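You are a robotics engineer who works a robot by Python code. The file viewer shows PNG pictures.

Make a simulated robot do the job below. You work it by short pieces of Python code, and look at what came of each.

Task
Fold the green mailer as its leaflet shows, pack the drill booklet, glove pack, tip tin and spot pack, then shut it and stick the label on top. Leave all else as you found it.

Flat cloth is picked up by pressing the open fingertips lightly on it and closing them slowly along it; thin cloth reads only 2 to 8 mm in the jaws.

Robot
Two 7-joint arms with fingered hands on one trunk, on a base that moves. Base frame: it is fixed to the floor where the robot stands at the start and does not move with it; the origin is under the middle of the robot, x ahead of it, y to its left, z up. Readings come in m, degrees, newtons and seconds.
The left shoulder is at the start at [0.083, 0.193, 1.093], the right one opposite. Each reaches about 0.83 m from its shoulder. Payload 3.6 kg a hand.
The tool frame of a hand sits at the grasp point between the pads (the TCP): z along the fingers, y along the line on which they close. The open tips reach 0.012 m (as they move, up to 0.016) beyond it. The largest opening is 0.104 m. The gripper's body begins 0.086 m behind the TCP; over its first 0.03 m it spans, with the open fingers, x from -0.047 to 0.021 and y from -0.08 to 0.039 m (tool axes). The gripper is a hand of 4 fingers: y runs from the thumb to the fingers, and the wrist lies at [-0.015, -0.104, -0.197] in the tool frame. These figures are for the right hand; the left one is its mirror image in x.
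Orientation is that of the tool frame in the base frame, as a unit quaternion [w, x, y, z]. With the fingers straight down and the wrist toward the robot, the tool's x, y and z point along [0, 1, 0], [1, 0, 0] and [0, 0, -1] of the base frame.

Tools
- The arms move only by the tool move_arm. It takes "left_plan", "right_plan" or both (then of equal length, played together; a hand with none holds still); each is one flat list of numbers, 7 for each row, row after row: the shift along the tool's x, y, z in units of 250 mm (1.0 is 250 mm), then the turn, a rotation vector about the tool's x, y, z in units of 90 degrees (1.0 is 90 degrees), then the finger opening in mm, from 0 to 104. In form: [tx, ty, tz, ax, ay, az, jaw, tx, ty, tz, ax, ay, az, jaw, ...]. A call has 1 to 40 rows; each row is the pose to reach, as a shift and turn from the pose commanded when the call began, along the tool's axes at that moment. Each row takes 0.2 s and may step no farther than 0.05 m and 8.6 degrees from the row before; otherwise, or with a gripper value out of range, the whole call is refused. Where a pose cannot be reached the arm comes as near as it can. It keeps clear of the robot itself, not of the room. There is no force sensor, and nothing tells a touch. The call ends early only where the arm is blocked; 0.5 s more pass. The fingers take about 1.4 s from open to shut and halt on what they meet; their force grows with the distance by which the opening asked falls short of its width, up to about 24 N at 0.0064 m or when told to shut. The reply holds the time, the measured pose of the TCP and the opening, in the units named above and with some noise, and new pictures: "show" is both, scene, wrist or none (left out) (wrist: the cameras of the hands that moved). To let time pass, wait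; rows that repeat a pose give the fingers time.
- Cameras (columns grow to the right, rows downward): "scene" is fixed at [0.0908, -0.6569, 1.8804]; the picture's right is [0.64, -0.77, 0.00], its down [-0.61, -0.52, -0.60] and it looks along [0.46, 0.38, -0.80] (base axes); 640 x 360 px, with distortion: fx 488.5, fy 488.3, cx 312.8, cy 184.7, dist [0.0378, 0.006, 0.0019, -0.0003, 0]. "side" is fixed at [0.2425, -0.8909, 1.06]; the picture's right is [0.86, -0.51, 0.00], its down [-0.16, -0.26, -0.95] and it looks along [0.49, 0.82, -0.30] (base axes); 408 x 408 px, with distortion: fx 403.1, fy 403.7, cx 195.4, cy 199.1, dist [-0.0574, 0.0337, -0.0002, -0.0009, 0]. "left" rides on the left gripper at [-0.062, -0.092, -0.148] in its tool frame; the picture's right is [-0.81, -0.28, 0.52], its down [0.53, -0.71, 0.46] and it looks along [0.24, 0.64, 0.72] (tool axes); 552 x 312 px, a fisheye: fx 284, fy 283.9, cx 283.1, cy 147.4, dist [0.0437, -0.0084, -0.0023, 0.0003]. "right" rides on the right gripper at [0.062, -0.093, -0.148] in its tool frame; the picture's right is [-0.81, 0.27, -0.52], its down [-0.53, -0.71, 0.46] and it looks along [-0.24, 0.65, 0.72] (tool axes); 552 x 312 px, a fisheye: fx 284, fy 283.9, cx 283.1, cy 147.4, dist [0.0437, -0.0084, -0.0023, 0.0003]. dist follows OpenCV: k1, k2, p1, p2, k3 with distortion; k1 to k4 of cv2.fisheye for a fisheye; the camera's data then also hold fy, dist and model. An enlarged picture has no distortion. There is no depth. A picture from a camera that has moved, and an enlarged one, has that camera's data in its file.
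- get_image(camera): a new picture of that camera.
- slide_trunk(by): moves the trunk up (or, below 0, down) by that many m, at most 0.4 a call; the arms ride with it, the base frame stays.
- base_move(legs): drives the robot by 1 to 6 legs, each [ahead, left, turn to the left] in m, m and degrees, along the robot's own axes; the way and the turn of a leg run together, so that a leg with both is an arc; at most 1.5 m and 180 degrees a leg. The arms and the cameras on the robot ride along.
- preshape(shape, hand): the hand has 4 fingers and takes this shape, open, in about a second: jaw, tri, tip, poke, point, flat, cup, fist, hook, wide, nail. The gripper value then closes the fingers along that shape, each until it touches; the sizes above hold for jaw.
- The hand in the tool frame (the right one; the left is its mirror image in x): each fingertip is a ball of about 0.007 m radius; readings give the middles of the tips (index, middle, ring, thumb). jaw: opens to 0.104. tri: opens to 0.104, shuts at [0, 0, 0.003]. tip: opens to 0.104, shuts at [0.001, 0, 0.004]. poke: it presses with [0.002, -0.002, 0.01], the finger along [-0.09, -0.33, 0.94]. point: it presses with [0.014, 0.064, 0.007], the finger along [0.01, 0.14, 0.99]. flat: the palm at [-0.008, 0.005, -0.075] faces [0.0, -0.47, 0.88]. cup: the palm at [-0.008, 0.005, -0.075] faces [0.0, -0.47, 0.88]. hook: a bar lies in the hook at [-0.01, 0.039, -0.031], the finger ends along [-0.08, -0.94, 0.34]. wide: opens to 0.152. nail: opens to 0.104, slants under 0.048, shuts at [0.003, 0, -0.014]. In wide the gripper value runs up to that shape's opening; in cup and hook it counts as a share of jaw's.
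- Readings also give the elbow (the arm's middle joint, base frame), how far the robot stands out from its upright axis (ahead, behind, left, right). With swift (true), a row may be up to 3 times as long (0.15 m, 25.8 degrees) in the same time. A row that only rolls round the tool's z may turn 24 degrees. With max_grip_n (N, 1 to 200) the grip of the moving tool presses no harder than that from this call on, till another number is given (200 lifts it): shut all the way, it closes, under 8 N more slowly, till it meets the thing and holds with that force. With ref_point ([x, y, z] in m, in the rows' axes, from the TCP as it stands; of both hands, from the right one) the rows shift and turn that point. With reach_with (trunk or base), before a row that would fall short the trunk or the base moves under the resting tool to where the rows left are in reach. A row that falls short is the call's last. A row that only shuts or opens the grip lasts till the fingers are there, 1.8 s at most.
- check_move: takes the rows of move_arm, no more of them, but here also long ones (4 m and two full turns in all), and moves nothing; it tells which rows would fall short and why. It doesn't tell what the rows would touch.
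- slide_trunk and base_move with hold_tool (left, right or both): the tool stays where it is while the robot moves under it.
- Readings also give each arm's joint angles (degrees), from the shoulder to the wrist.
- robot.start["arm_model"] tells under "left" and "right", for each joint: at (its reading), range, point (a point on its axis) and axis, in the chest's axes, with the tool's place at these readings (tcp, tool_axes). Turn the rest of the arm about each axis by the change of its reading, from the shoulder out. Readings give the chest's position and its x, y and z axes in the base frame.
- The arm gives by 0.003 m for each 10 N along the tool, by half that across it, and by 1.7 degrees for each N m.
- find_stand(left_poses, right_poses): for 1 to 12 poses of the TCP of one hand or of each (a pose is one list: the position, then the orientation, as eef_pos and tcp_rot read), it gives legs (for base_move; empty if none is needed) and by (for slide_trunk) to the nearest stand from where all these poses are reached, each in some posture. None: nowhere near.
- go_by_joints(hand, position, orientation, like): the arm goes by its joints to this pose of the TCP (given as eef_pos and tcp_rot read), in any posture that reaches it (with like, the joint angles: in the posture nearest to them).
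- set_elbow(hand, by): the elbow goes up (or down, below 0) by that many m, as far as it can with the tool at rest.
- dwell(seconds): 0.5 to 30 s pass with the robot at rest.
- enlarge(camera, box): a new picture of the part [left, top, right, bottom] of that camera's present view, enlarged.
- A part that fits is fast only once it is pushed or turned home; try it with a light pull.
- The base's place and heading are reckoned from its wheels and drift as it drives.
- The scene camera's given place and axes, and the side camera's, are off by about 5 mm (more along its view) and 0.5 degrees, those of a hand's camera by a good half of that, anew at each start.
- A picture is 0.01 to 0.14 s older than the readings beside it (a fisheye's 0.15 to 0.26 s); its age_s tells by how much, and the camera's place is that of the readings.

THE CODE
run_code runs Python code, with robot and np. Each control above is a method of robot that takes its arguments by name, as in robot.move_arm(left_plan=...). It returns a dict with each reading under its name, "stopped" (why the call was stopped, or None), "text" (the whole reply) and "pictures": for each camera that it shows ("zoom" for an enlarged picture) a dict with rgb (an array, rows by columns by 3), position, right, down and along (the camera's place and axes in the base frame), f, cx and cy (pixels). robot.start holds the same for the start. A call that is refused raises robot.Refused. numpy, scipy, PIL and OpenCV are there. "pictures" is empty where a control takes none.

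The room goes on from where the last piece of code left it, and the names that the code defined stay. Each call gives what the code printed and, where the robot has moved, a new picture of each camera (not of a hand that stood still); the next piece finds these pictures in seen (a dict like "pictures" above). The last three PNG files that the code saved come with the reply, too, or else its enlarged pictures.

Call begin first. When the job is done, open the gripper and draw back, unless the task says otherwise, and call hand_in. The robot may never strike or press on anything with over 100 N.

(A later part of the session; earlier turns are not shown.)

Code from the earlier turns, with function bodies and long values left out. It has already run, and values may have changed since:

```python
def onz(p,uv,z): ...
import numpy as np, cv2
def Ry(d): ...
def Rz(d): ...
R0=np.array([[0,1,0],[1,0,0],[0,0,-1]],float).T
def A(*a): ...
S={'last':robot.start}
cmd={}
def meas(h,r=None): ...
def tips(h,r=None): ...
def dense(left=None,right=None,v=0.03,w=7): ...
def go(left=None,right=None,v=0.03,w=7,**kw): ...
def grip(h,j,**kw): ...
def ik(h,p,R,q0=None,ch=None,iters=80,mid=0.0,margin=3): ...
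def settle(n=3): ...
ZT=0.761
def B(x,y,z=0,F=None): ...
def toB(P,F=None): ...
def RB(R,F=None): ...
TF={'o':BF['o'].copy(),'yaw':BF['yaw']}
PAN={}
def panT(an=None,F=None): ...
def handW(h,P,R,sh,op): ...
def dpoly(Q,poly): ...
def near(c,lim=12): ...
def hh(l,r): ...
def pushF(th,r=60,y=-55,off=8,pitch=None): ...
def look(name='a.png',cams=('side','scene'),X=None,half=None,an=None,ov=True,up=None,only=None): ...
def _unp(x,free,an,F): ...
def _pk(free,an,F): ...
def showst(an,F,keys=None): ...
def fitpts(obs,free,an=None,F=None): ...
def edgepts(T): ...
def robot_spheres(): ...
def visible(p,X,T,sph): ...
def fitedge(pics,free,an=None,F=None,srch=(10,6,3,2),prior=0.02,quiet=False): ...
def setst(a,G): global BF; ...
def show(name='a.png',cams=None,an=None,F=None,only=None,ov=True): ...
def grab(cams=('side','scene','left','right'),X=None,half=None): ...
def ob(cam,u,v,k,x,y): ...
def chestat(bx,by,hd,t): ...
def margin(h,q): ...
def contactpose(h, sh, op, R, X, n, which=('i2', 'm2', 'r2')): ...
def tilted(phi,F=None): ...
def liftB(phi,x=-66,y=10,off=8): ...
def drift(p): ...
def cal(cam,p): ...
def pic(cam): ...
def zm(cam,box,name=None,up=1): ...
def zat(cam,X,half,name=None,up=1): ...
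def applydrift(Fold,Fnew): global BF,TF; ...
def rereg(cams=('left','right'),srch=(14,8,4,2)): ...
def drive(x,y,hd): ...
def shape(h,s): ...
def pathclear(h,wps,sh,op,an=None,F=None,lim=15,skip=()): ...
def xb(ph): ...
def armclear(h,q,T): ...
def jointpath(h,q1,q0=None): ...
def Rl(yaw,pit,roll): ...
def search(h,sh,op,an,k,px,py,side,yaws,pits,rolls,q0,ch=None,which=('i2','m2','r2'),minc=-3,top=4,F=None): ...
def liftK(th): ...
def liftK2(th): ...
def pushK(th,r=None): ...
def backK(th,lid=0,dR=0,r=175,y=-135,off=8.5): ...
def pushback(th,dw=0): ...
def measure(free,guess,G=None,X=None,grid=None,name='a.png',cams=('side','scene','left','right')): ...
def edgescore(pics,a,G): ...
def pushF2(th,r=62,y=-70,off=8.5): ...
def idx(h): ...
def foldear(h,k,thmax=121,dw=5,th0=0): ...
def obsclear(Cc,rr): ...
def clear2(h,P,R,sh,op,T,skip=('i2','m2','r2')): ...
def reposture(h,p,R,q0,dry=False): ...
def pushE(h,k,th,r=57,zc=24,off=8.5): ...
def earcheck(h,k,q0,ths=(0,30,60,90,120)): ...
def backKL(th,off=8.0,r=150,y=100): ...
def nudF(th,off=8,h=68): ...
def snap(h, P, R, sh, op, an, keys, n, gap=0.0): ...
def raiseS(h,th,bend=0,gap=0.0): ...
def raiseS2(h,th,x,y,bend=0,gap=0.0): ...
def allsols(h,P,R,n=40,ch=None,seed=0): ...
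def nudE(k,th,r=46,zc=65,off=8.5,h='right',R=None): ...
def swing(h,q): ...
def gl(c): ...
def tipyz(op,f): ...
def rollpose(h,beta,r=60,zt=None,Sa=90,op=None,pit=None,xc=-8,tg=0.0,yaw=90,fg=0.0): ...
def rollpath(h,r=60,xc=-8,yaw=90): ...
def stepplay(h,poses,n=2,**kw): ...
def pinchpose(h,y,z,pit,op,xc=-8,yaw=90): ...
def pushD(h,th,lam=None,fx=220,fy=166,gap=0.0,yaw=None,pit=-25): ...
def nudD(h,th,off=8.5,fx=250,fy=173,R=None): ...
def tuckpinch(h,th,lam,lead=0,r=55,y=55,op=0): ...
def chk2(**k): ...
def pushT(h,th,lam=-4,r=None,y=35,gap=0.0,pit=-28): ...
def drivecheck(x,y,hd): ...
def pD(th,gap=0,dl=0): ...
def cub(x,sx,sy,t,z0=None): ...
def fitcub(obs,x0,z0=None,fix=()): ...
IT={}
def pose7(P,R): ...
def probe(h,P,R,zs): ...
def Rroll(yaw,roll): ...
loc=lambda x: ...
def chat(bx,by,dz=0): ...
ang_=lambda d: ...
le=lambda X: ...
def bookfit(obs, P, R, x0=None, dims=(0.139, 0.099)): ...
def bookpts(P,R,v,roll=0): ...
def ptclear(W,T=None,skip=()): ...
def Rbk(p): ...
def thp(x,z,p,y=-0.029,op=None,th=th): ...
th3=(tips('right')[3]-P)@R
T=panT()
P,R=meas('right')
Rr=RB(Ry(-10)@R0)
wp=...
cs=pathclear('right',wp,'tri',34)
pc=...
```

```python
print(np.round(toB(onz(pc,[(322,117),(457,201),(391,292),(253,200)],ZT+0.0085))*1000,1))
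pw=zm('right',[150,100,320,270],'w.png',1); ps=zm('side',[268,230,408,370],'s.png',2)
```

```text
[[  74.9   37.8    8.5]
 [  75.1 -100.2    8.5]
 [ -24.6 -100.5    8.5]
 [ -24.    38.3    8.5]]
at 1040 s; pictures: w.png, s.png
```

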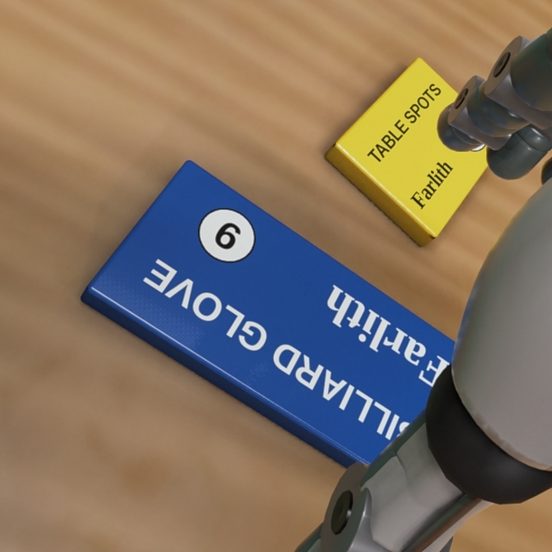

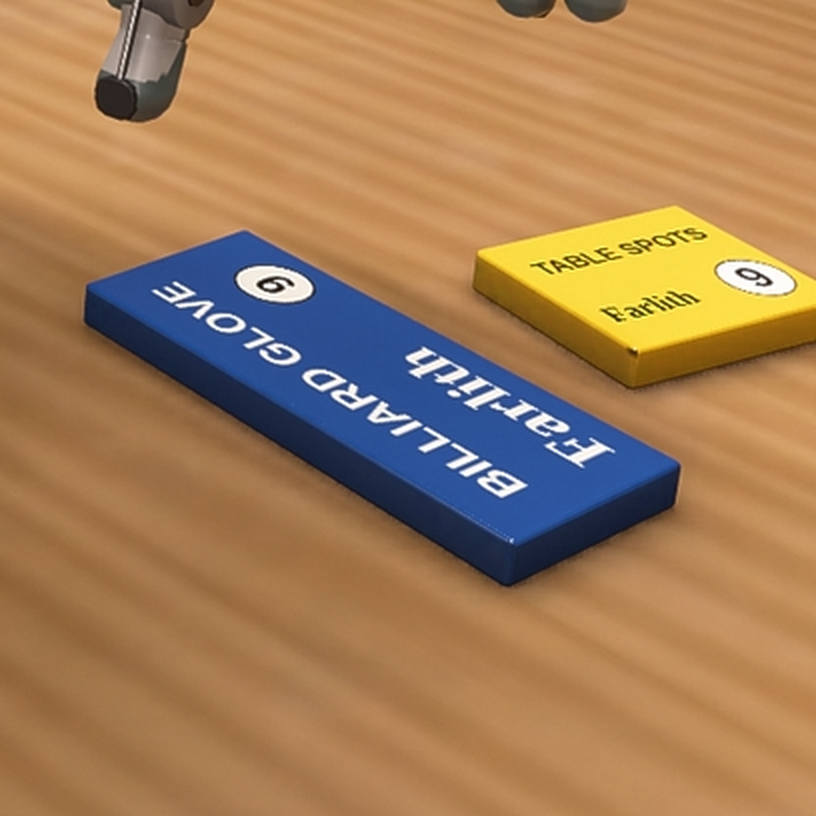

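```python
og=[(pw,1,(188,159),(1,-1,1)),(pw,1,(87,286),(1,1,1)),(pw,1,(81,300),(1,1,0))]+[(ps,2,uv,c) for uv,c in[((244,229),(1,-1,1)),((86,284),(1,1,1)),((85,323),(1,1,0)),((512,542),(-1,1,1)),((510,587),(-1,1,0)),((680,463),(-1,-1,1)),((677,507),(-1,-1,0))]]
IT['glove']=fitcub(og,[0.645,-0.567,95,0.128,0.056,0.011])
osp=[(pw,1,uv,c) for uv,c in[((334,143),(-1,1,1)),((325,157),(-1,1,0)),((419,57),(1,1,1)),((434,237),(-1,-1,1)),((423,247),(-1,-1,0))]]+[(ps,2,uv,c) for uv,c in[((475,252),(-1,1,1)),((473,288),(-1,1,0)),((634,350),(-1,-1,1)),((631,389),(-1,-1,0)),((675,205),(1,1,1))]]
IT['spot']=fitcub(osp,[0.747,-0.57,-8.5,0.069,0.053,0.010])
g=IT['glove']; Rg=Rz(g[2]-90)@R0; Pg=A(g[0],g[1],ZT+0.0108)+Rg@A(0.005,0,0)
wp=[(Pg+A(0,0,0.05),Rg,76),(Pg+A(0,0,0.012),Rg,76)]
print(chk2(right=wp)); go(right=wp,v=0.015,w=5); settle(1); print(loc(g))
pw=zm('right',[120,90,400,310],'w.png',1); ps=zm('side',[268,230,408,370],'s.png',1)
```

```text
[ 0.6513 -0.5659] yaw 91.6 [128.1  56.9  11.5] res mm [0.9 0.9 0.7 0.5 0.6 1.1 0.8 1.  0.3 0.9]
[ 0.7511 -0.5728] yaw -8.5 [68.3 53.7 11.9] res mm [0.8 1.  0.5 1.  1.2 0.4 1.5 0.8 1.9 0.8]
every row is in reach /2
R p [ 0.6515 -0.5599  0.7833] err mm [ 0.3  1.  -0.5] deg [0.2 0.2 0.2] open 0.0748 q [ 69  34 -37  36  57 -40 -10] elb [ 0.28 -0.53  1.07]
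[[11.7, -45.5, 18.1], [-5.9, -45.6, 18.0], [-21.4, -46.8, 21.2], [5.9, 45.3, 19.4]]
at 1042 s; pictures: scene, right, side, w.png, s.png
```

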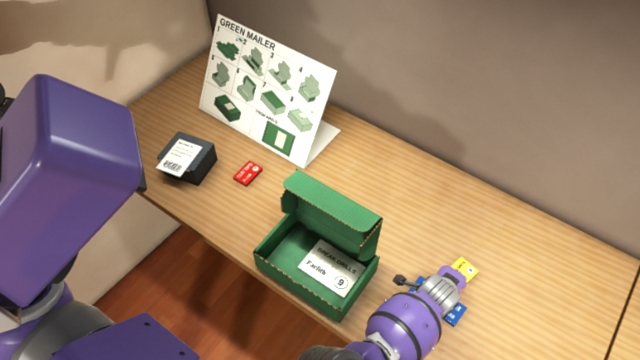

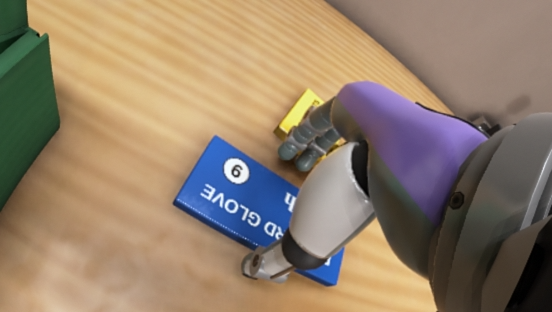

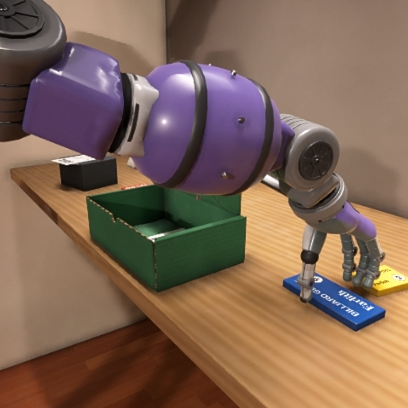

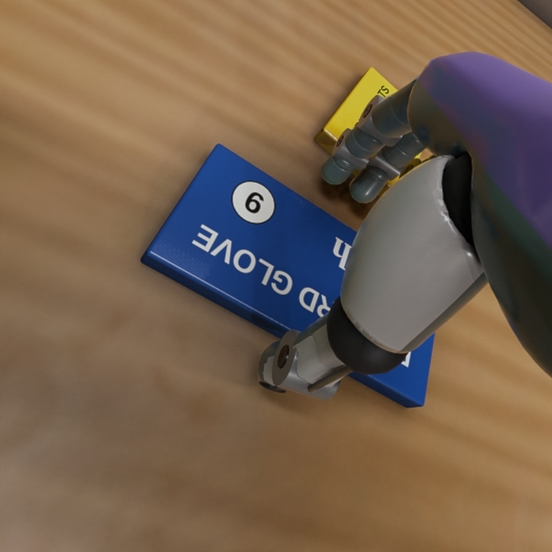

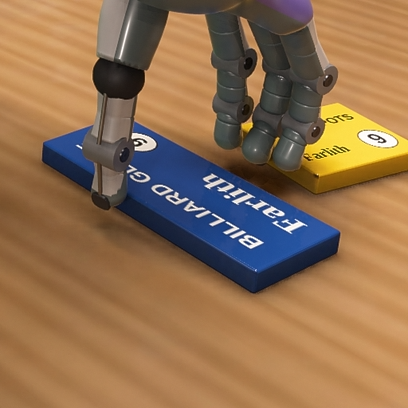

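```python
go(right=[(Pg,Rg,None)],v=0.006); print(loc(g))
grip('right',0,max_grip_n=10); settle(1); print(loc(g))
go(right=[(Pg+A(0,0,0.03),Rg,None)],v=0.008); settle(1)
pw=zm('right',[120,90,400,310],'w.png',1); ps=zm('side',[268,210,408,350],'s.png',1)
```

```text
R p [ 0.6522 -0.5612  0.7721] err mm [ 1.  -0.3  0.3] deg [0.1 0.1 0.2] open 0.0758 q [ 70  32 -36  32  59 -38 -14] elb [ 0.28 -0.52  1.07]
[[10.6, -46.2, 6.7], [-7.0, -46.3, 6.7], [-22.5, -47.5, 9.9], [4.8, 44.7, 8.0]]
R p [ 0.652  -0.5613  0.7721] err mm [ 0.8 -0.4  0.3] deg [0.1 0.1 0.2] open 0.0557 q [ 70  33 -36  32  58 -38 -14] elb [ 0.28 -0.52  1.07]
[[11.3, -34.7, 7.1], [-6.3, -33.6, 8.1], [-23.1, -33.3, 10.4], [5.2, 33.6, 7.9]]
R p [ 0.6519 -0.5613  0.8014] err mm [ 0.7 -0.4 -0.4] deg [-0.   0.2  0.2] open 0.0529 q [ 68  37 -37  43  55 -43  -6] elb [ 0.27 -0.55  1.07]
at 1046 s; pictures: scene, right, side, w.png, s.png
```

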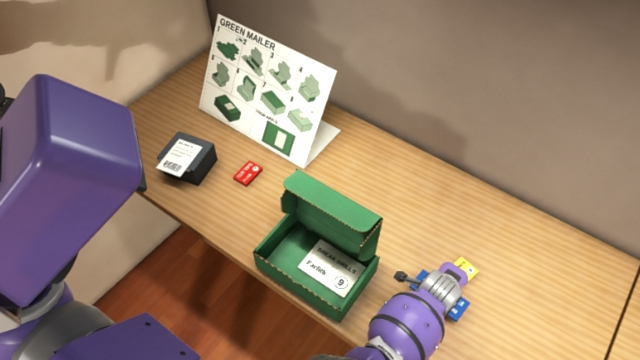

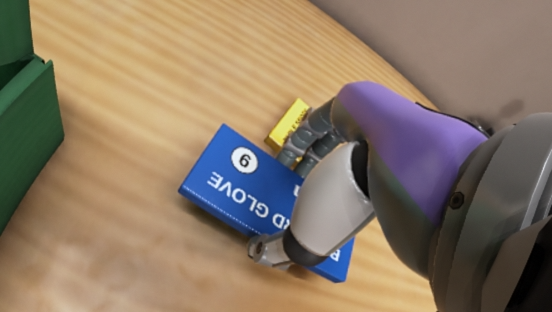

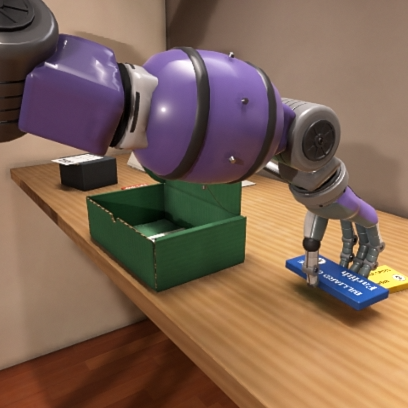

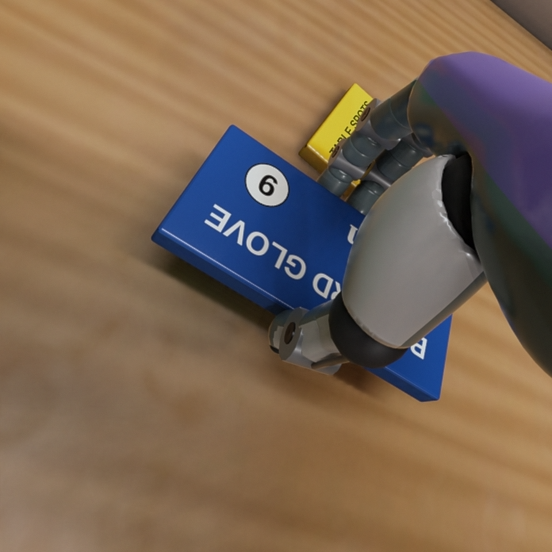

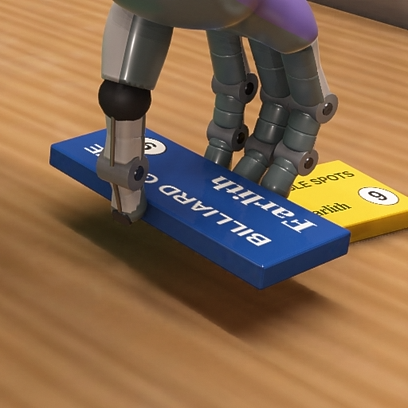

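```python
def packpts(P,R,L,W,H,off=(-0.005,0,0)):
    g=np.array([[s*L/2,t*W/2,0.0108-f*H] for s in np.linspace(-1,1,15) for t in np.linspace(-1,1,7) for f in(0,1)])+A(*off)
    return g@R.T+P
def pathpack(h,wp,op,*dims,**k):
    D=dense(**{h:wp},v=0.015,w=6)[h]; T=panT(); print('pack',min(ptclear(packpts(p,R_,*dims,**k),T,('base',)) for p,R_,_ in D))
    cs=pathclear(h,wp,'jaw',op); return min(c[0] for c in cs)
Rr=RB(R0)
wp=[(B(0.09,-0.28,0.115),Rr,None),(B(-0.06,-0.25,0.125),RB(Ry(-5)@R0),None),(B(-0.065,-0.025,0.125),RB(Ry(-5)@R0),None),(B(-0.012,-0.025,0.10),Rr,None),(B(0.012,-0.025,0.045),Rr,None),(B(0.015,-0.025,0.03),Rr,None)]
print(chk2(right=wp)); c=pathpack('right',wp,56,0.128,0.057,0.0115)
print(clear2('right',B(0.015,-0.025,0.02),Rr,'jaw',74,panT(),('i2','m2','r2','t2')))
```

```text
every row is in reach /13
pack (23.0, 'IR')
right min clearance (2.9, 'K', 'm0') at 43 of 44
(-0.5, 'K', 'm0')
at 1046 s; pictures: scene, side
```

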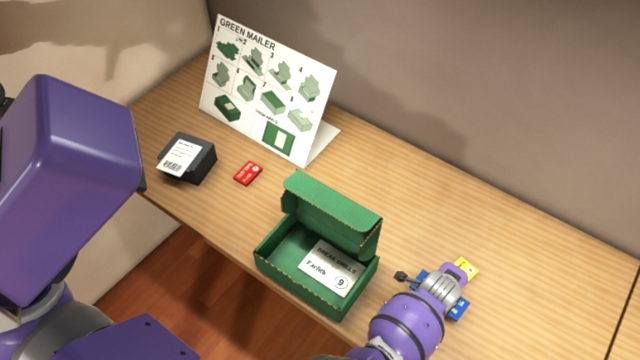

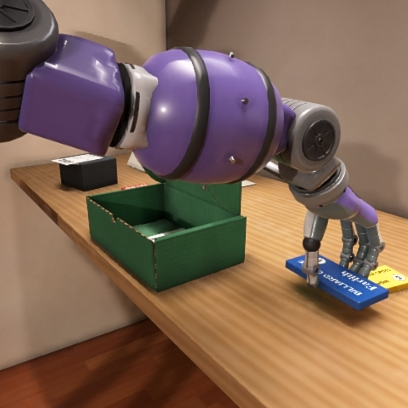

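```python
wp=[(B(0.09,-0.28,0.115),Rr,None),(B(-0.06,-0.25,0.125),RB(Ry(-5)@R0),None),(B(-0.065,-0.025,0.125),RB(Ry(-5)@R0),None),(B(-0.012,-0.025,0.10),Rr,None),(B(0.003,-0.025,0.06),Rr,None),(B(0.005,-0.025,0.032),Rr,None)]
c=pathpack('right',wp,56,0.128,0.057,0.0115)
print(clear2('right',B(0.005,-0.025,0.02),Rr,'jaw',70,panT(),('i2','m2','r2','t2')))
if c>8:
    go(right=wp,v=0.02,w=5); settle(1); print(np.round(toB(tips('right'))*1000,1).tolist())
    pw=zm('right',[120,90,400,310],'w.png',1); pc=zm('scene',[240,200,400,320],'c.png',1)
```

```text
pack (23.0, 'IR')
right min clearance (13.0, 'K', 'm0') at 41 of 42
(10.3, 'K', 'm0')
R p [ 0.5346 -0.3196  0.794 ] err mm [ 1.9 -1.3  1. ] deg [-0.1 -0.1  0.2] open 0.0518 q [ 48  32 -44  94  17 -64  43] elb [ 0.21 -0.53  1.  ]
[[40.9, -19.6, 29.5], [40.5, -35.9, 29.4], [40.3, -54.0, 33.8], [-27.3, -25.6, 29.9]]
at 1054 s; pictures: scene, right, side, w.png, c.png
```

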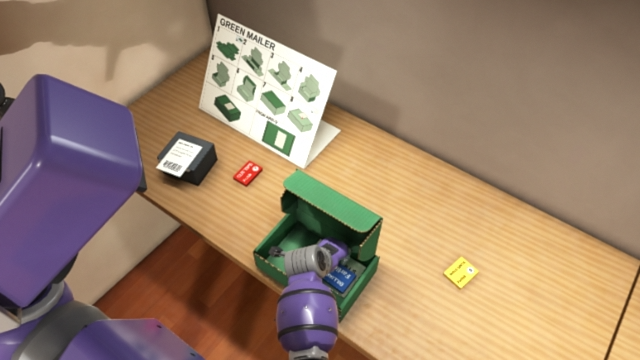

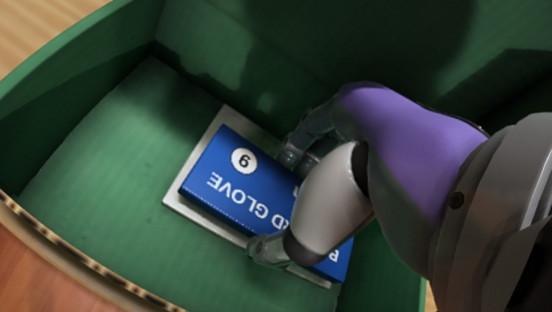

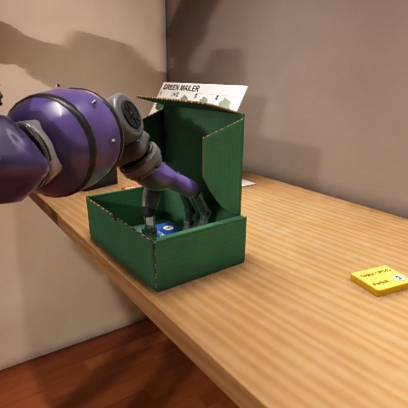

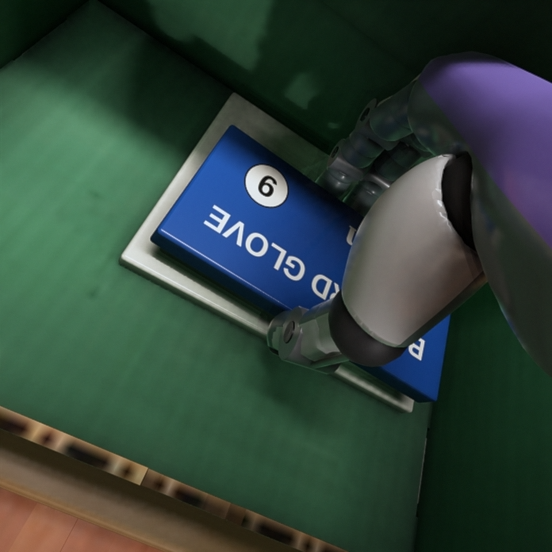

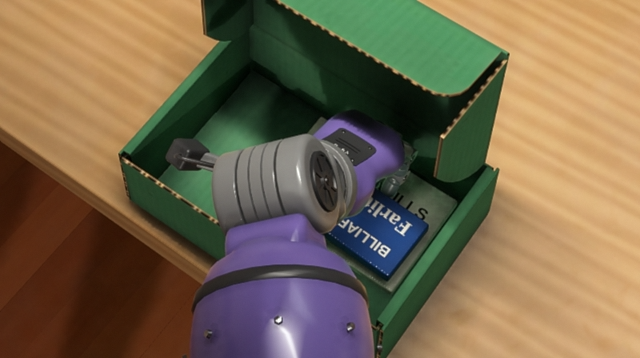

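```python
go(right=[(B(0.005,-0.025,0.0192),Rr,None)],v=0.005); grip('right',70,max_grip_n=200); settle(1)
wp=[(B(0.004,-0.025,0.05),Rr,None),(B(-0.012,-0.025,0.10),Rr,None),(B(-0.07,-0.025,0.125),RB(Ry(-5)@R0),None),(B(-0.07,-0.25,0.125),RB(Ry(-5)@R0),None),(B(0.06,-0.30,0.12),Rr,None)]
cs=pathclear('right',wp,'jaw',70)
if min(c[0] for c in cs)>7: go(right=wp,v=0.025,w=5)
pc=zm('scene',[240,200,400,320],'c.png',1); pc2=zm('scene',[200,140,290,200],'c2.png',1)
```

```text
R p [ 0.5337 -0.3197  0.7829] err mm [ 1.  -1.4  2.7] deg [-0.1 -0.3  0.1] open 0.052 q [ 49  33 -46  93  16 -62  44] elb [ 0.2  -0.53  1.  ]
R p [ 0.5325 -0.3187  0.7819] err mm [-0.2 -0.4  1.7] deg [ 0.  -0.5  0.2] open 0.0735 q [ 48  33 -46  93  16 -62  44] elb [ 0.21 -0.53  0.99]
right min clearance (10.7, 'K', 'm0') at 0 of 37
R p [ 0.6138 -0.5867  0.8794] err mm [ 1.4  0.5 -1.6] deg [0.1 0.1 0. ] open 0.0711 q [ 62  52 -35  67  60 -53   0] elb [ 0.22 -0.61  1.09]
at 1062 s; pictures: scene, right, side, c.png, c2.png
```

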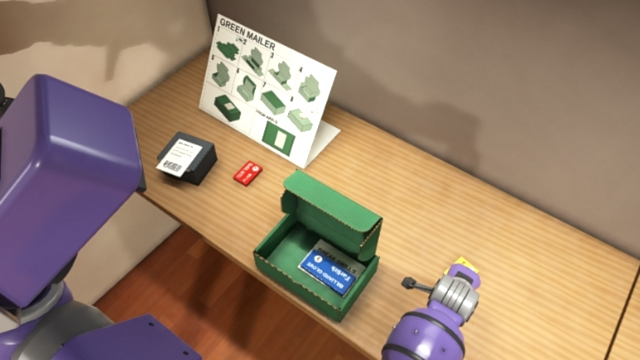

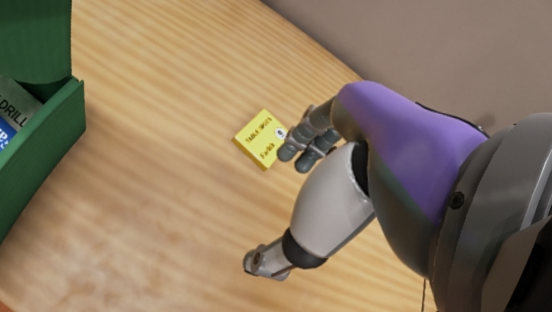

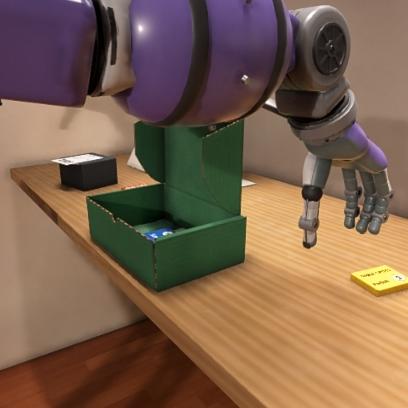

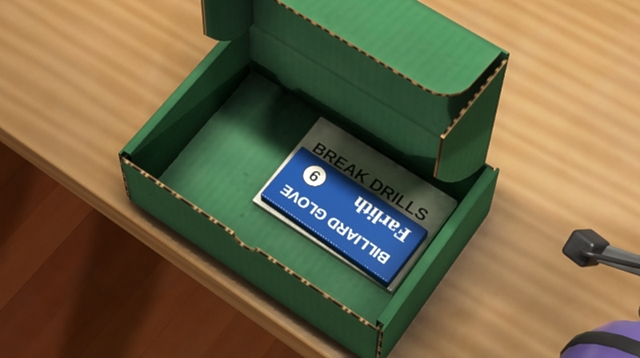

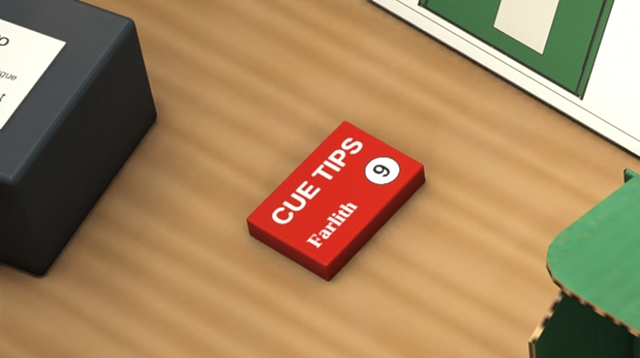

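```python
ot=[(pc2,1,uv,c) for uv,c in[((345,121),(1,1,1)),((424,165),(1,-1,1)),((328,264),(-1,-1,1)),((247,217),(-1,1,1)),((329,281),(-1,-1,0)),((249,232),(-1,1,0)),((425,181),(1,-1,0))]]
IT['tin']=fitcub(ot,[0.63,0.055,5,0.08,0.055,0.012]); t=IT['tin']; print(np.round(toB(A(t[0],t[1],ZT),TF)*1000))
ql=np.array(S['last']['left_joint angles']); qr=np.array(S['last']['right_joint angles']); s=IT['spot']
for bx,by,dz in [(-0.016,-0.2,0),(0.03,-0.2,0),(0.05,-0.2,0),(0.07,-0.2,0),(0.05,-0.2,-0.04)]:
    ch=chat(bx,by,dz); out=[]
    for h,ps_,q0 in(('right',[(A(s[0],s[1],ZT+0.011),Rz(s[2])@R0),(A(s[0],s[1],ZT+0.011),Rz(s[2]+90)@R0),(B(0,0.07,0.012),RB(R0)),(B(-0.065,-0.03,0.125),RB(Ry(-5)@R0))],qr),('left',[(A(t[0],t[1],ZT+0.011),Rz(t[2]-90)@R0),(A(t[0],t[1],ZT+0.011),Rz(t[2])@R0),(B(0,0.03,0.03),RB(R0)),(B(-0.065,0.1,0.125),RB(Ry(-5)@R0))],ql)):
        for P_,R_ in ps_:
            q,e=ik(h,P_,R_,q0,ch,mid=0.3); out.append('%d'%margin(h,q) if e<1e-3 else 'X%.0f'%(e*1000))
    print(bx,by,dz,out)
print(clear2('left',A(t[0],t[1],ZT+0.011),Rz(t[2]-90)@R0,'jaw',70,panT(),('i2','m2','r2','t2')))
```

```text
[0.6261 0.0503] yaw 6.1 [73.1 49.4 12.1] res mm [0.5 0.3 0.7 0.1 0.6 0.5 0.3]
[ 61. 341.   0.]
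-0.016 -0.2 0 ['X74', 'X183', '44', '19', 'X67', '46', '21', '20']
0.03 -0.2 0 ['X42', 'X155', '43', '11', 'X37', '54', '24', '13']
0.05 -0.2 0 ['X22', 'X139', '41', '7', 'X20', '57', '25', '11']
0.07 -0.2 0 ['19', 'X123', '37', '4', 'X2', '60', '26', '10']
0.05 -0.2 -0.04 ['17', 'X126', '35', '3', 'X3', '58', '26', '8']
(12.5, 'table', 'm1')
at 1062 s; pictures: none, as the robot has not moved
```

```python
T=panT(); sk=('i2','m2','r2','t2')
def clr(h,P,R,op,sh='jaw',ex=('base',)):
    Cc,rr,nm=handW(h,P,R,sh,op); out=[]
    for k in PAN:
        if k in ex: continue
        d=dpoly((Cc-T[k][1])@T[k][0],PAN[k][3])-rr-0.001; i=d.argmin(); out.append((round(float(d[i])*1000,1),k,str(nm[i])))
    return sorted(out)[:3]
for h in('left','right'):
    for y in(0.055,0.062,0.07):
        for x in(-0.004,): print(h,y,clr(h,B(x,y,0.0126),RB(R0),86))
print(clr('left',B(-0.002,-0.01,0.031),RB(R0),86))
print(meas('left')[0],S['last']['left_joint angles'])
Rt=Rz(t[2])@R0; Pt=A(t[0],t[1],ZT+0.0108)+Rt@A(-0.006,0,0)
wp=[(A(0.45,0.12,0.93),Rz(-20)@R0,104),(Pt+A(-0.03,0,0.11),Rt,92)]
print(chk2(left=wp)); pathclear('left',wp,'jaw',104); print(clear2('left',Pt,Rt,'jaw',92,T,sk))
```

```text
left 0.055 [(15.9, 'dL', 'palm'), (16.0, 'K', 'm1'), (18.6, 'F', 't2')]
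left 0.062 [(11.2, 'dL', 'palm'), (14.6, 'IL', 'r0'), (14.6, 'PL', 'r0')]
left 0.07 [(6.7, 'IL', 'r0'), (6.7, 'PL', 'r0'), (7.5, 'dL', 'palm')]
right 0.055 [(16.0, 'K', 'm1'), (18.6, 'F', 't2'), (28.5, 'lid', 'm0')]
right 0.062 [(16.0, 'K', 'm1'), (18.6, 'F', 't2'), (28.5, 'lid', 'm0')]
right 0.07 [(16.0, 'K', 'm1'), (18.6, 'F', 't2'), (26.0, 'dL', 'palm')]
[(14.2, 'K', 'm1'), (17.3, 'lid', 'm0'), (20.8, 'F', 't2')]
[0.2777 0.2385 0.9907] [72.2, 108.4, -70.1, 111.0, 132.3, -49.7, -69.9]
every row is in reach /7
left min clearance (79.4, 'holder', 't2') at 21 of 27
(13.9, 'table', 'm1')
at 1062 s; pictures: scene, side
```

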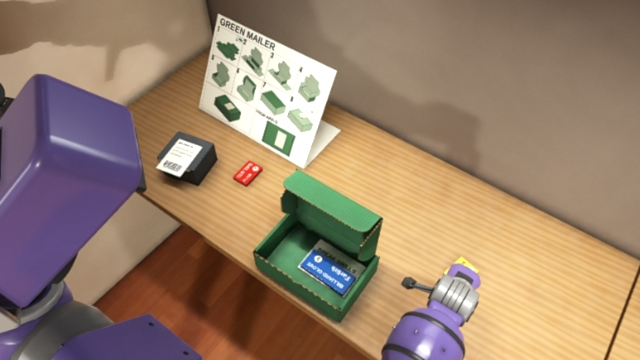

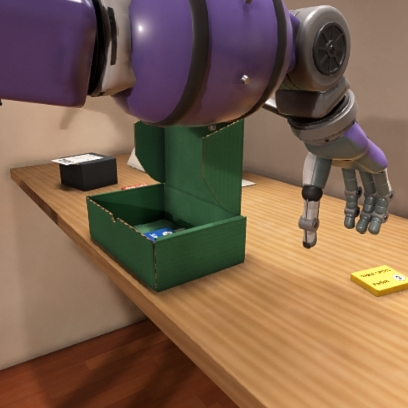

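```python
go(left=wp,v=0.025,w=5); settle(1)
pw=zat('left',A(t[0],t[1],ZT+0.01),70,'w.png',1)
```

```text
L p [0.5973 0.0451 0.8827] err mm [0.6 0.8 0.9] deg [-0.1  0.2 -0.2] open 0.0948 q [ 76  36 -60  80  37 -63  43] elb [0.23 0.18 1.09]
at 1066 s; pictures: scene, left, side, w.png
```

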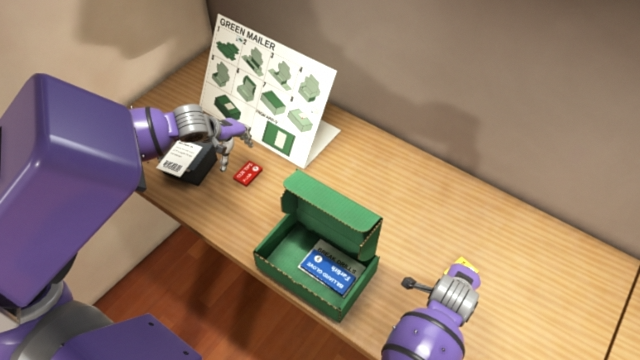

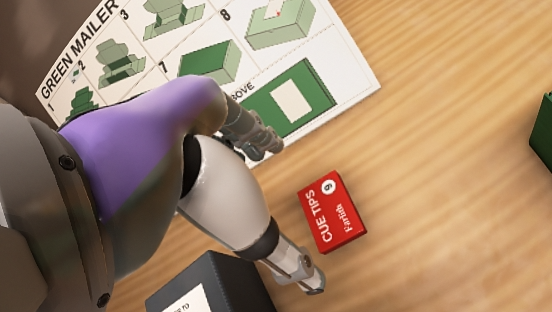

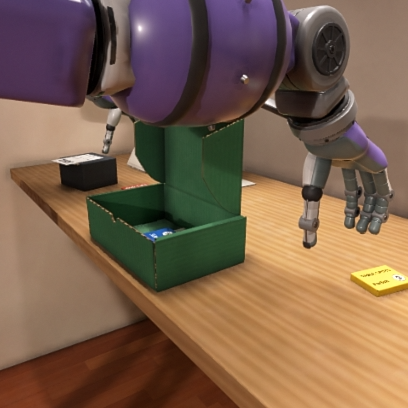

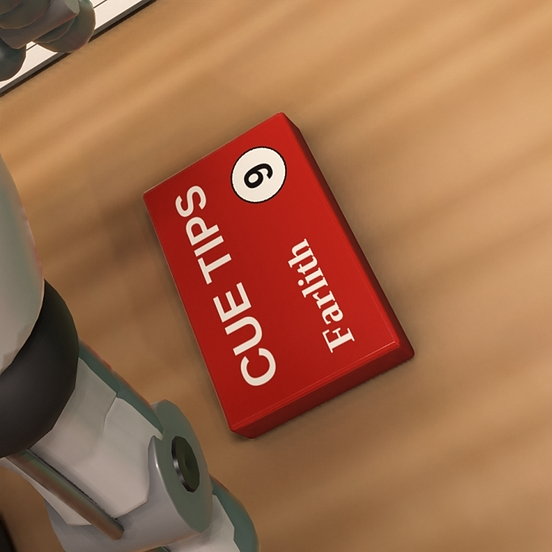

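```python
ot2=[(pw,1,uv,c) for uv,c in[((142,194),(1,1,1)),((282,111),(1,-1,1)),((401,343),(-1,-1,1)),((231,430),(-1,1,1)),((414,355),(-1,-1,0)),((250,439),(-1,1,0)),((298,127),(1,-1,0))]]
fitcub(ot2,t,fix=(3,4,5)); IT['tin']=fitcub(ot2+ot,t); t=IT['tin']
pl=zm('left',[200,0,390,160],'w.png',2); pl2=zm('scene',[190,10,350,170],'c.png',2)
```

```text
[0.627  0.0509] yaw 5.7 [73.1 49.4 12.1] res mm [0.6 0.6 0.2 0.3 0.5 0.5 0.4]
[0.6267 0.0507] yaw 5.9 [73.4 49.3 12. ] res mm [0.8 0.7 0.4 0.5 0.6 0.2 0.5 1.  0.3 0.7 0.5 1.  0.6 0.8]
at 1066 s; pictures: w.png, c.png
```

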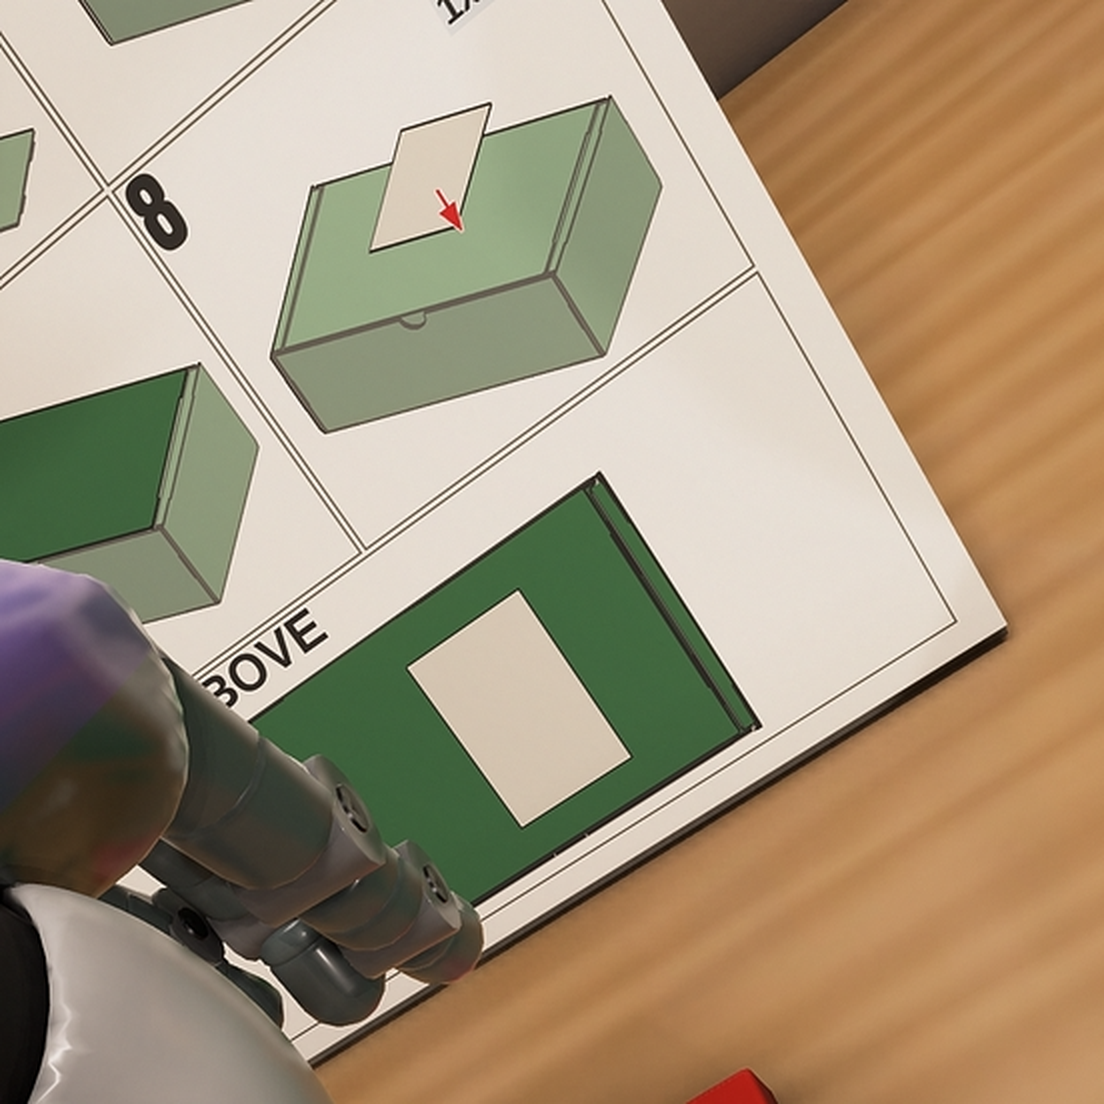

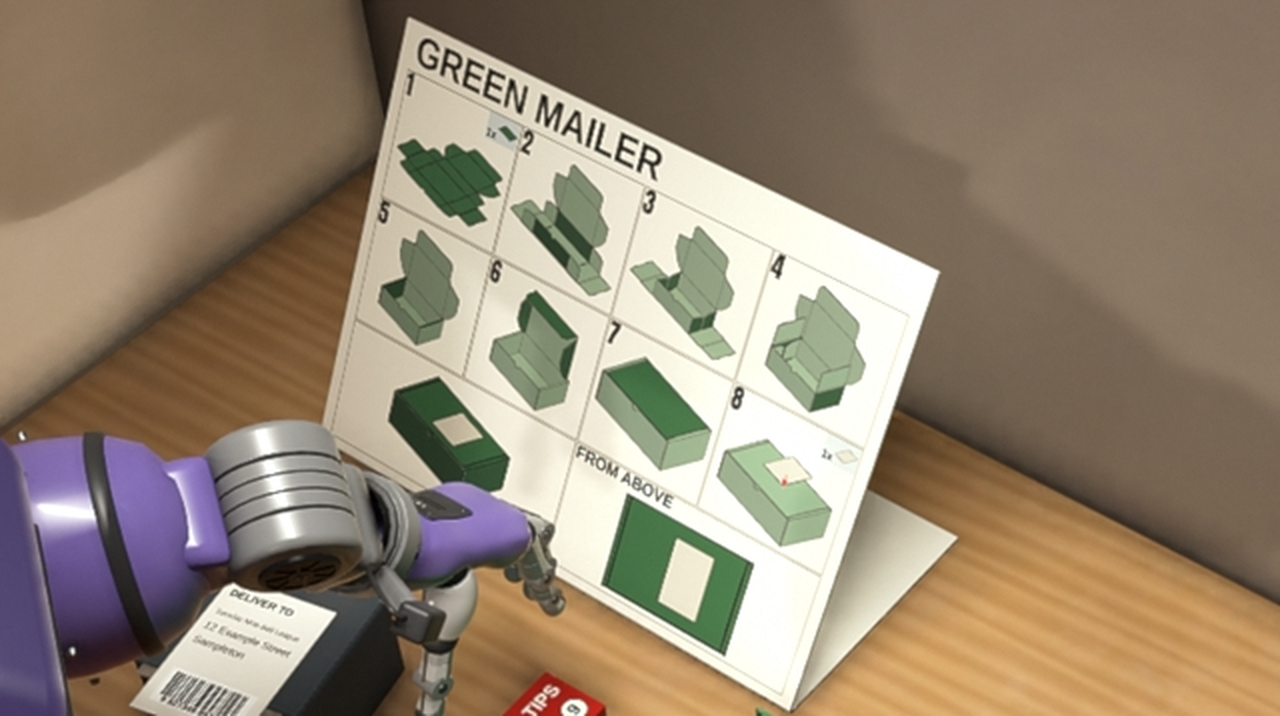

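```python
Rt=Rz(t[2])@R0; Pt=A(t[0],t[1],ZT+0.0106)+Rt@A(-0.008,0,0)
locl=lambda x:np.round((tips('left')-A(x[0],x[1],ZT))@Rz(x[2])*1000,1).tolist()
wp=[(Pt+A(0,0,0.05),Rt,90),(Pt+A(0,0,0.014),Rt,90)]
print(chk2(left=wp)); go(left=wp,v=0.015,w=5); settle(1); L=np.array(locl(t)); print(L.tolist())
if L[:3,0].min()>46 and L[3,0]<-46:
    e=meas('left')[0]-cmd['left'][0]; e[2]=np.clip(e[2],-0.001,0.001)
    go(left=[(Pt-e,Rt,None)],v=0.006); print(locl(t))
    grip('left',0,max_grip_n=10); settle(1); print(locl(t))
    go(left=[(Pt+A(0,0,0.03),Rt,None)],v=0.008); settle(1)
pw=zm('left',[150,90,430,310],'w.png',1)
```

```text
every row is in reach /3
L p [0.629  0.0423 0.7862] err mm [ 1.5 -0.5  0.6] deg [-0.1  0.2 -0.2] open 0.0891 q [ 74  25 -63  54  36 -46  37] elb [0.25 0.12 1.06]
[[53.0, -14.6, 21.3], [52.9, 3.0, 21.0], [53.6, 19.0, 24.7], [-51.9, -8.3, 22.6]]
L p [0.6265 0.0418 0.7713] err mm [ 0.2 -1.1  0.3] deg [-0.1 -0.2 -0. ] open 0.0888 q [ 73  24 -63  52  34 -43  38] elb [0.26 0.11 1.06]
[[50.7, -15.2, 6.8], [50.5, 2.4, 6.5], [51.2, 18.4, 10.3], [-54.2, -9.0, 7.3]]
L p [0.6273 0.0406 0.7724] err mm [ 1.  -2.3  1.4] deg [-0.1 -0.4 -0.1] open 0.0726 q [ 73  24 -63  52  34 -43  38] elb [0.26 0.11 1.06]
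[[41.9, -16.0, 7.5], [42.0, 1.0, 7.9], [42.2, 17.9, 11.0], [-44.1, -10.0, 8.0]]
L p [0.6268 0.0427 0.8018] err mm [-0.7 -0.1  0.2] deg [-0.2  0.2 -0.2] open 0.0697 q [ 74  26 -62  58  35 -48  38] elb [0.25 0.13 1.06]
at 1073 s; pictures: scene, left, side, w.png
```

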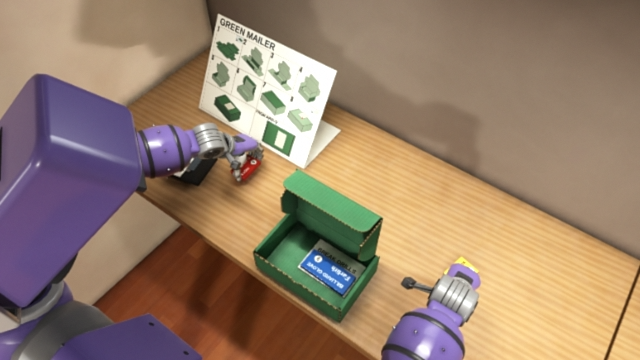

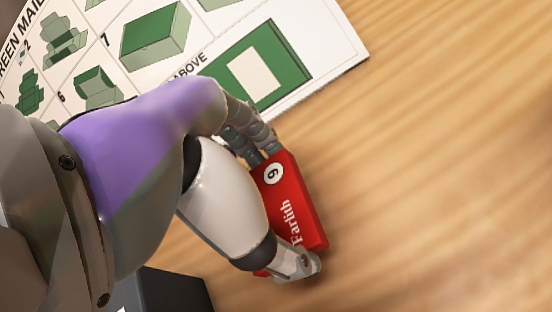

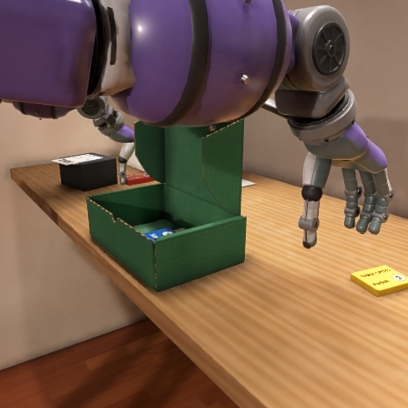

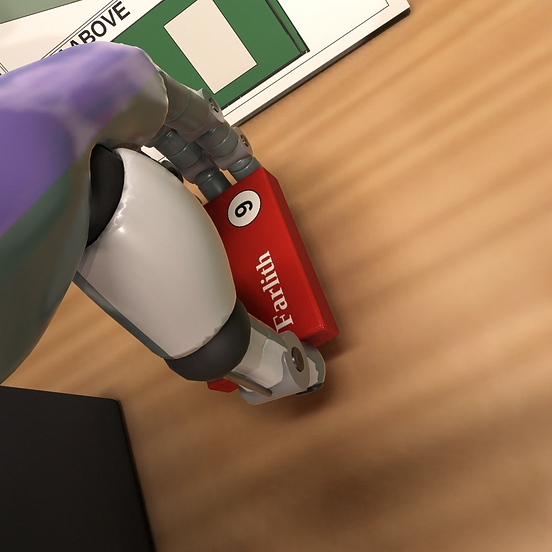

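```python
Rr=RB(R0); R5=RB(Ry(-5)@R0)
wp=[(B(0.09,0.31,0.115),Rr,None),(B(-0.075,0.22,0.125),R5,None),(B(-0.075,0.0,0.125),R5,None),(B(-0.015,-0.018,0.105),Rr,None),(B(-0.002,-0.02,0.07),Rr,None),(B(0.0,-0.02,0.042),Rr,None)]
print(chk2(left=wp)); c=pathpack('left',wp,72,0.049,0.073,0.012,off=(0.008,0,0)); print(clr('left',B(0,-0.02,0.031),Rr,86))
if c>8:
    go(left=wp,v=0.02,w=5); settle(1); print(np.round(toB(tips('left'))*1000,1).tolist())
    pw=zm('left',[150,90,430,310],'w.png',1); pc=zm('scene',[240,200,400,320],'c.png',1)
```

```text
every row is in reach /14
pack (21.1, 'F')
left min clearance (15.1, 'K', 'm0') at 43 of 44
[(12.2, 'K', 'm1'), (15.5, 'lid', 'm0'), (22.8, 'F', 't2')]
L p [ 0.5257 -0.3132  0.8036] err mm [-1.6  0.5  0.6] deg [-0.2  0.1  0.1] open 0.0698 q [ 79  -9 -88  59  21 -70  82] elb [ 0.28 -0.06  1.06]
[[39.2, -25.3, 38.1], [40.8, -8.3, 38.1], [39.2, 7.7, 42.4], [-45.7, -19.6, 40.3]]
at 1082 s; pictures: scene, left, side, w.png, c.png
```

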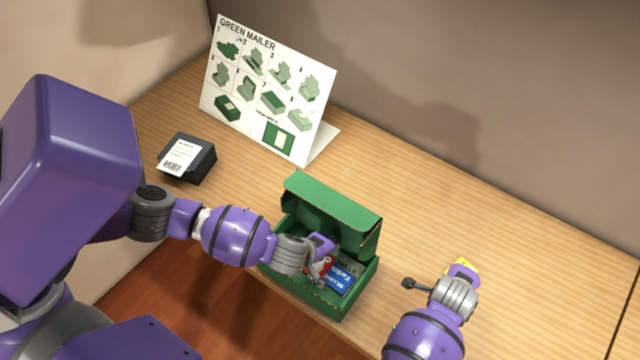

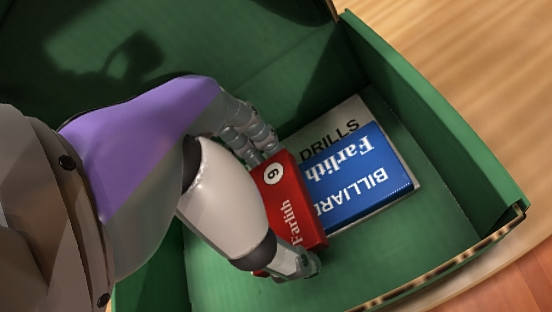

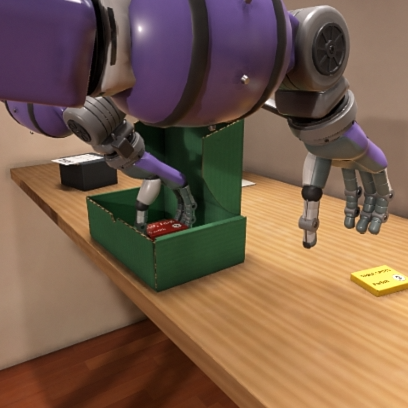

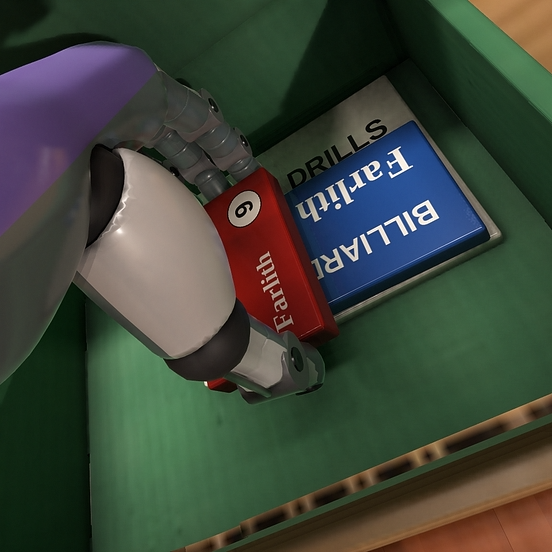

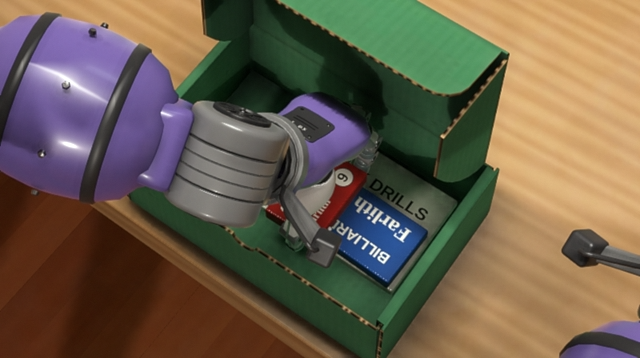

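```python
go(left=[(B(0.005,-0.02,0.037),Rr,None),(B(0.005,-0.02,0.0308),Rr,None)],v=0.005); grip('left',85,max_grip_n=200); settle(1)
wp=[(B(0.002,-0.02,0.06),Rr,None),(B(-0.012,-0.018,0.105),Rr,None),(B(-0.08,0.0,0.125),R5,None),(B(-0.09,0.22,0.14),R5,None),(B(-0.10,0.30,0.17),RB(Rz(-20)@R0),None)]
cs=pathclear('left',wp,'jaw',85); print(chk2(left=wp))
if min(c[0] for c in cs)>6: go(left=wp,v=0.025,w=5)
pc=zm('scene',[240,200,400,320],'c.png',1)
```

```text
L p [ 0.5319 -0.3137  0.7945] err mm [-0.4 -0.4  2.7] deg [-0.2 -0.1  0.1] open 0.0697 q [ 78 -10 -88  55  21 -68  81] elb [ 0.28 -0.07  1.07]
L p [ 0.5315 -0.3137  0.7919] err mm [-0.8 -0.4  0.1] deg [-0.2  0.1  0.1] open 0.084 q [ 78 -10 -88  55  21 -68  81] elb [ 0.28 -0.07  1.06]
left min clearance (9.2, 'K', 'm1') at 0 of 32
every row is in reach /10
L p [ 0.3992 -0.004   0.932 ] err mm [0.4 0.1 1. ] deg [-0.4 -0.2 -0.1] open 0.084 q [ 90  66 -88 132  40 -59  59] elb [0.15 0.28 1.17]
at 1089 s; pictures: scene, left, side, c.png
```

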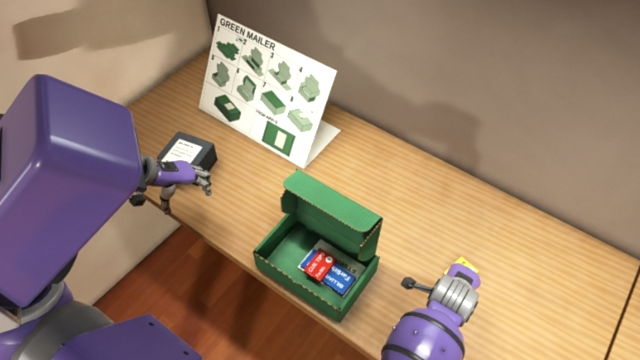

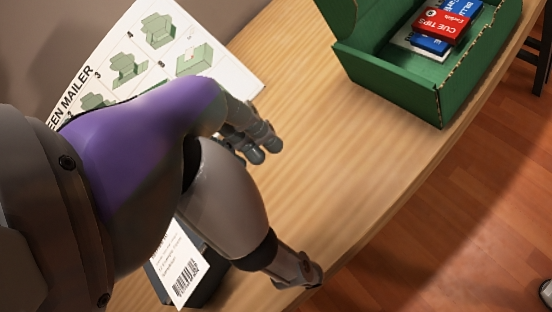

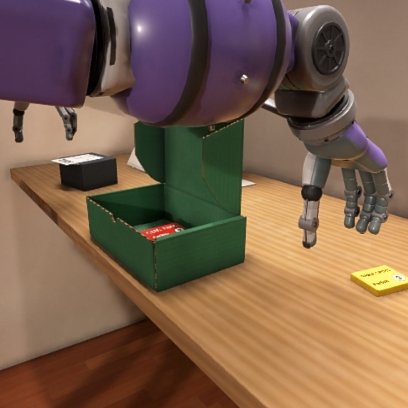

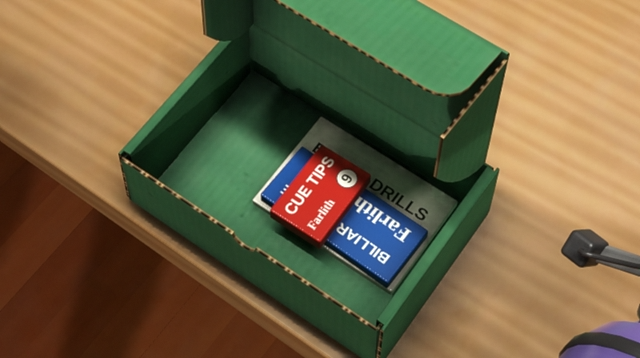

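```python
c=drivecheck(0.075,-0.195,4.2)
if c>40:
    drive(0.075,-0.195,4.2)
    s=IT['spot']; Rs=Rz(s[2])@R0; Ps=A(s[0],s[1],ZT+0.0106)+Rs@A(0.008,0,0)
    wp=[(Ps+A(-0.035,-0.005,0.10),Rs,86)]; print(chk2(right=wp)); go(right=wp,v=0.025,w=5); settle(1)
    pw=zat('right',A(s[0],s[1],ZT+0.01),70,'w.png',1)
```

```text
drive clearance (103.4, 'tuck', 'cam', 'right')
None [0.0751, -0.1959, 4.5]
every row is in reach /1
R p [ 0.7181 -0.5692  0.8721] err mm [0.8 0.7 0.5] deg [0.2 0.1 0.3] open 0.0866 q [ 63  48 -36  68  45 -55  21] elb [ 0.32 -0.59  1.08]
at 1093 s; pictures: scene, right, left, side, w.png
```

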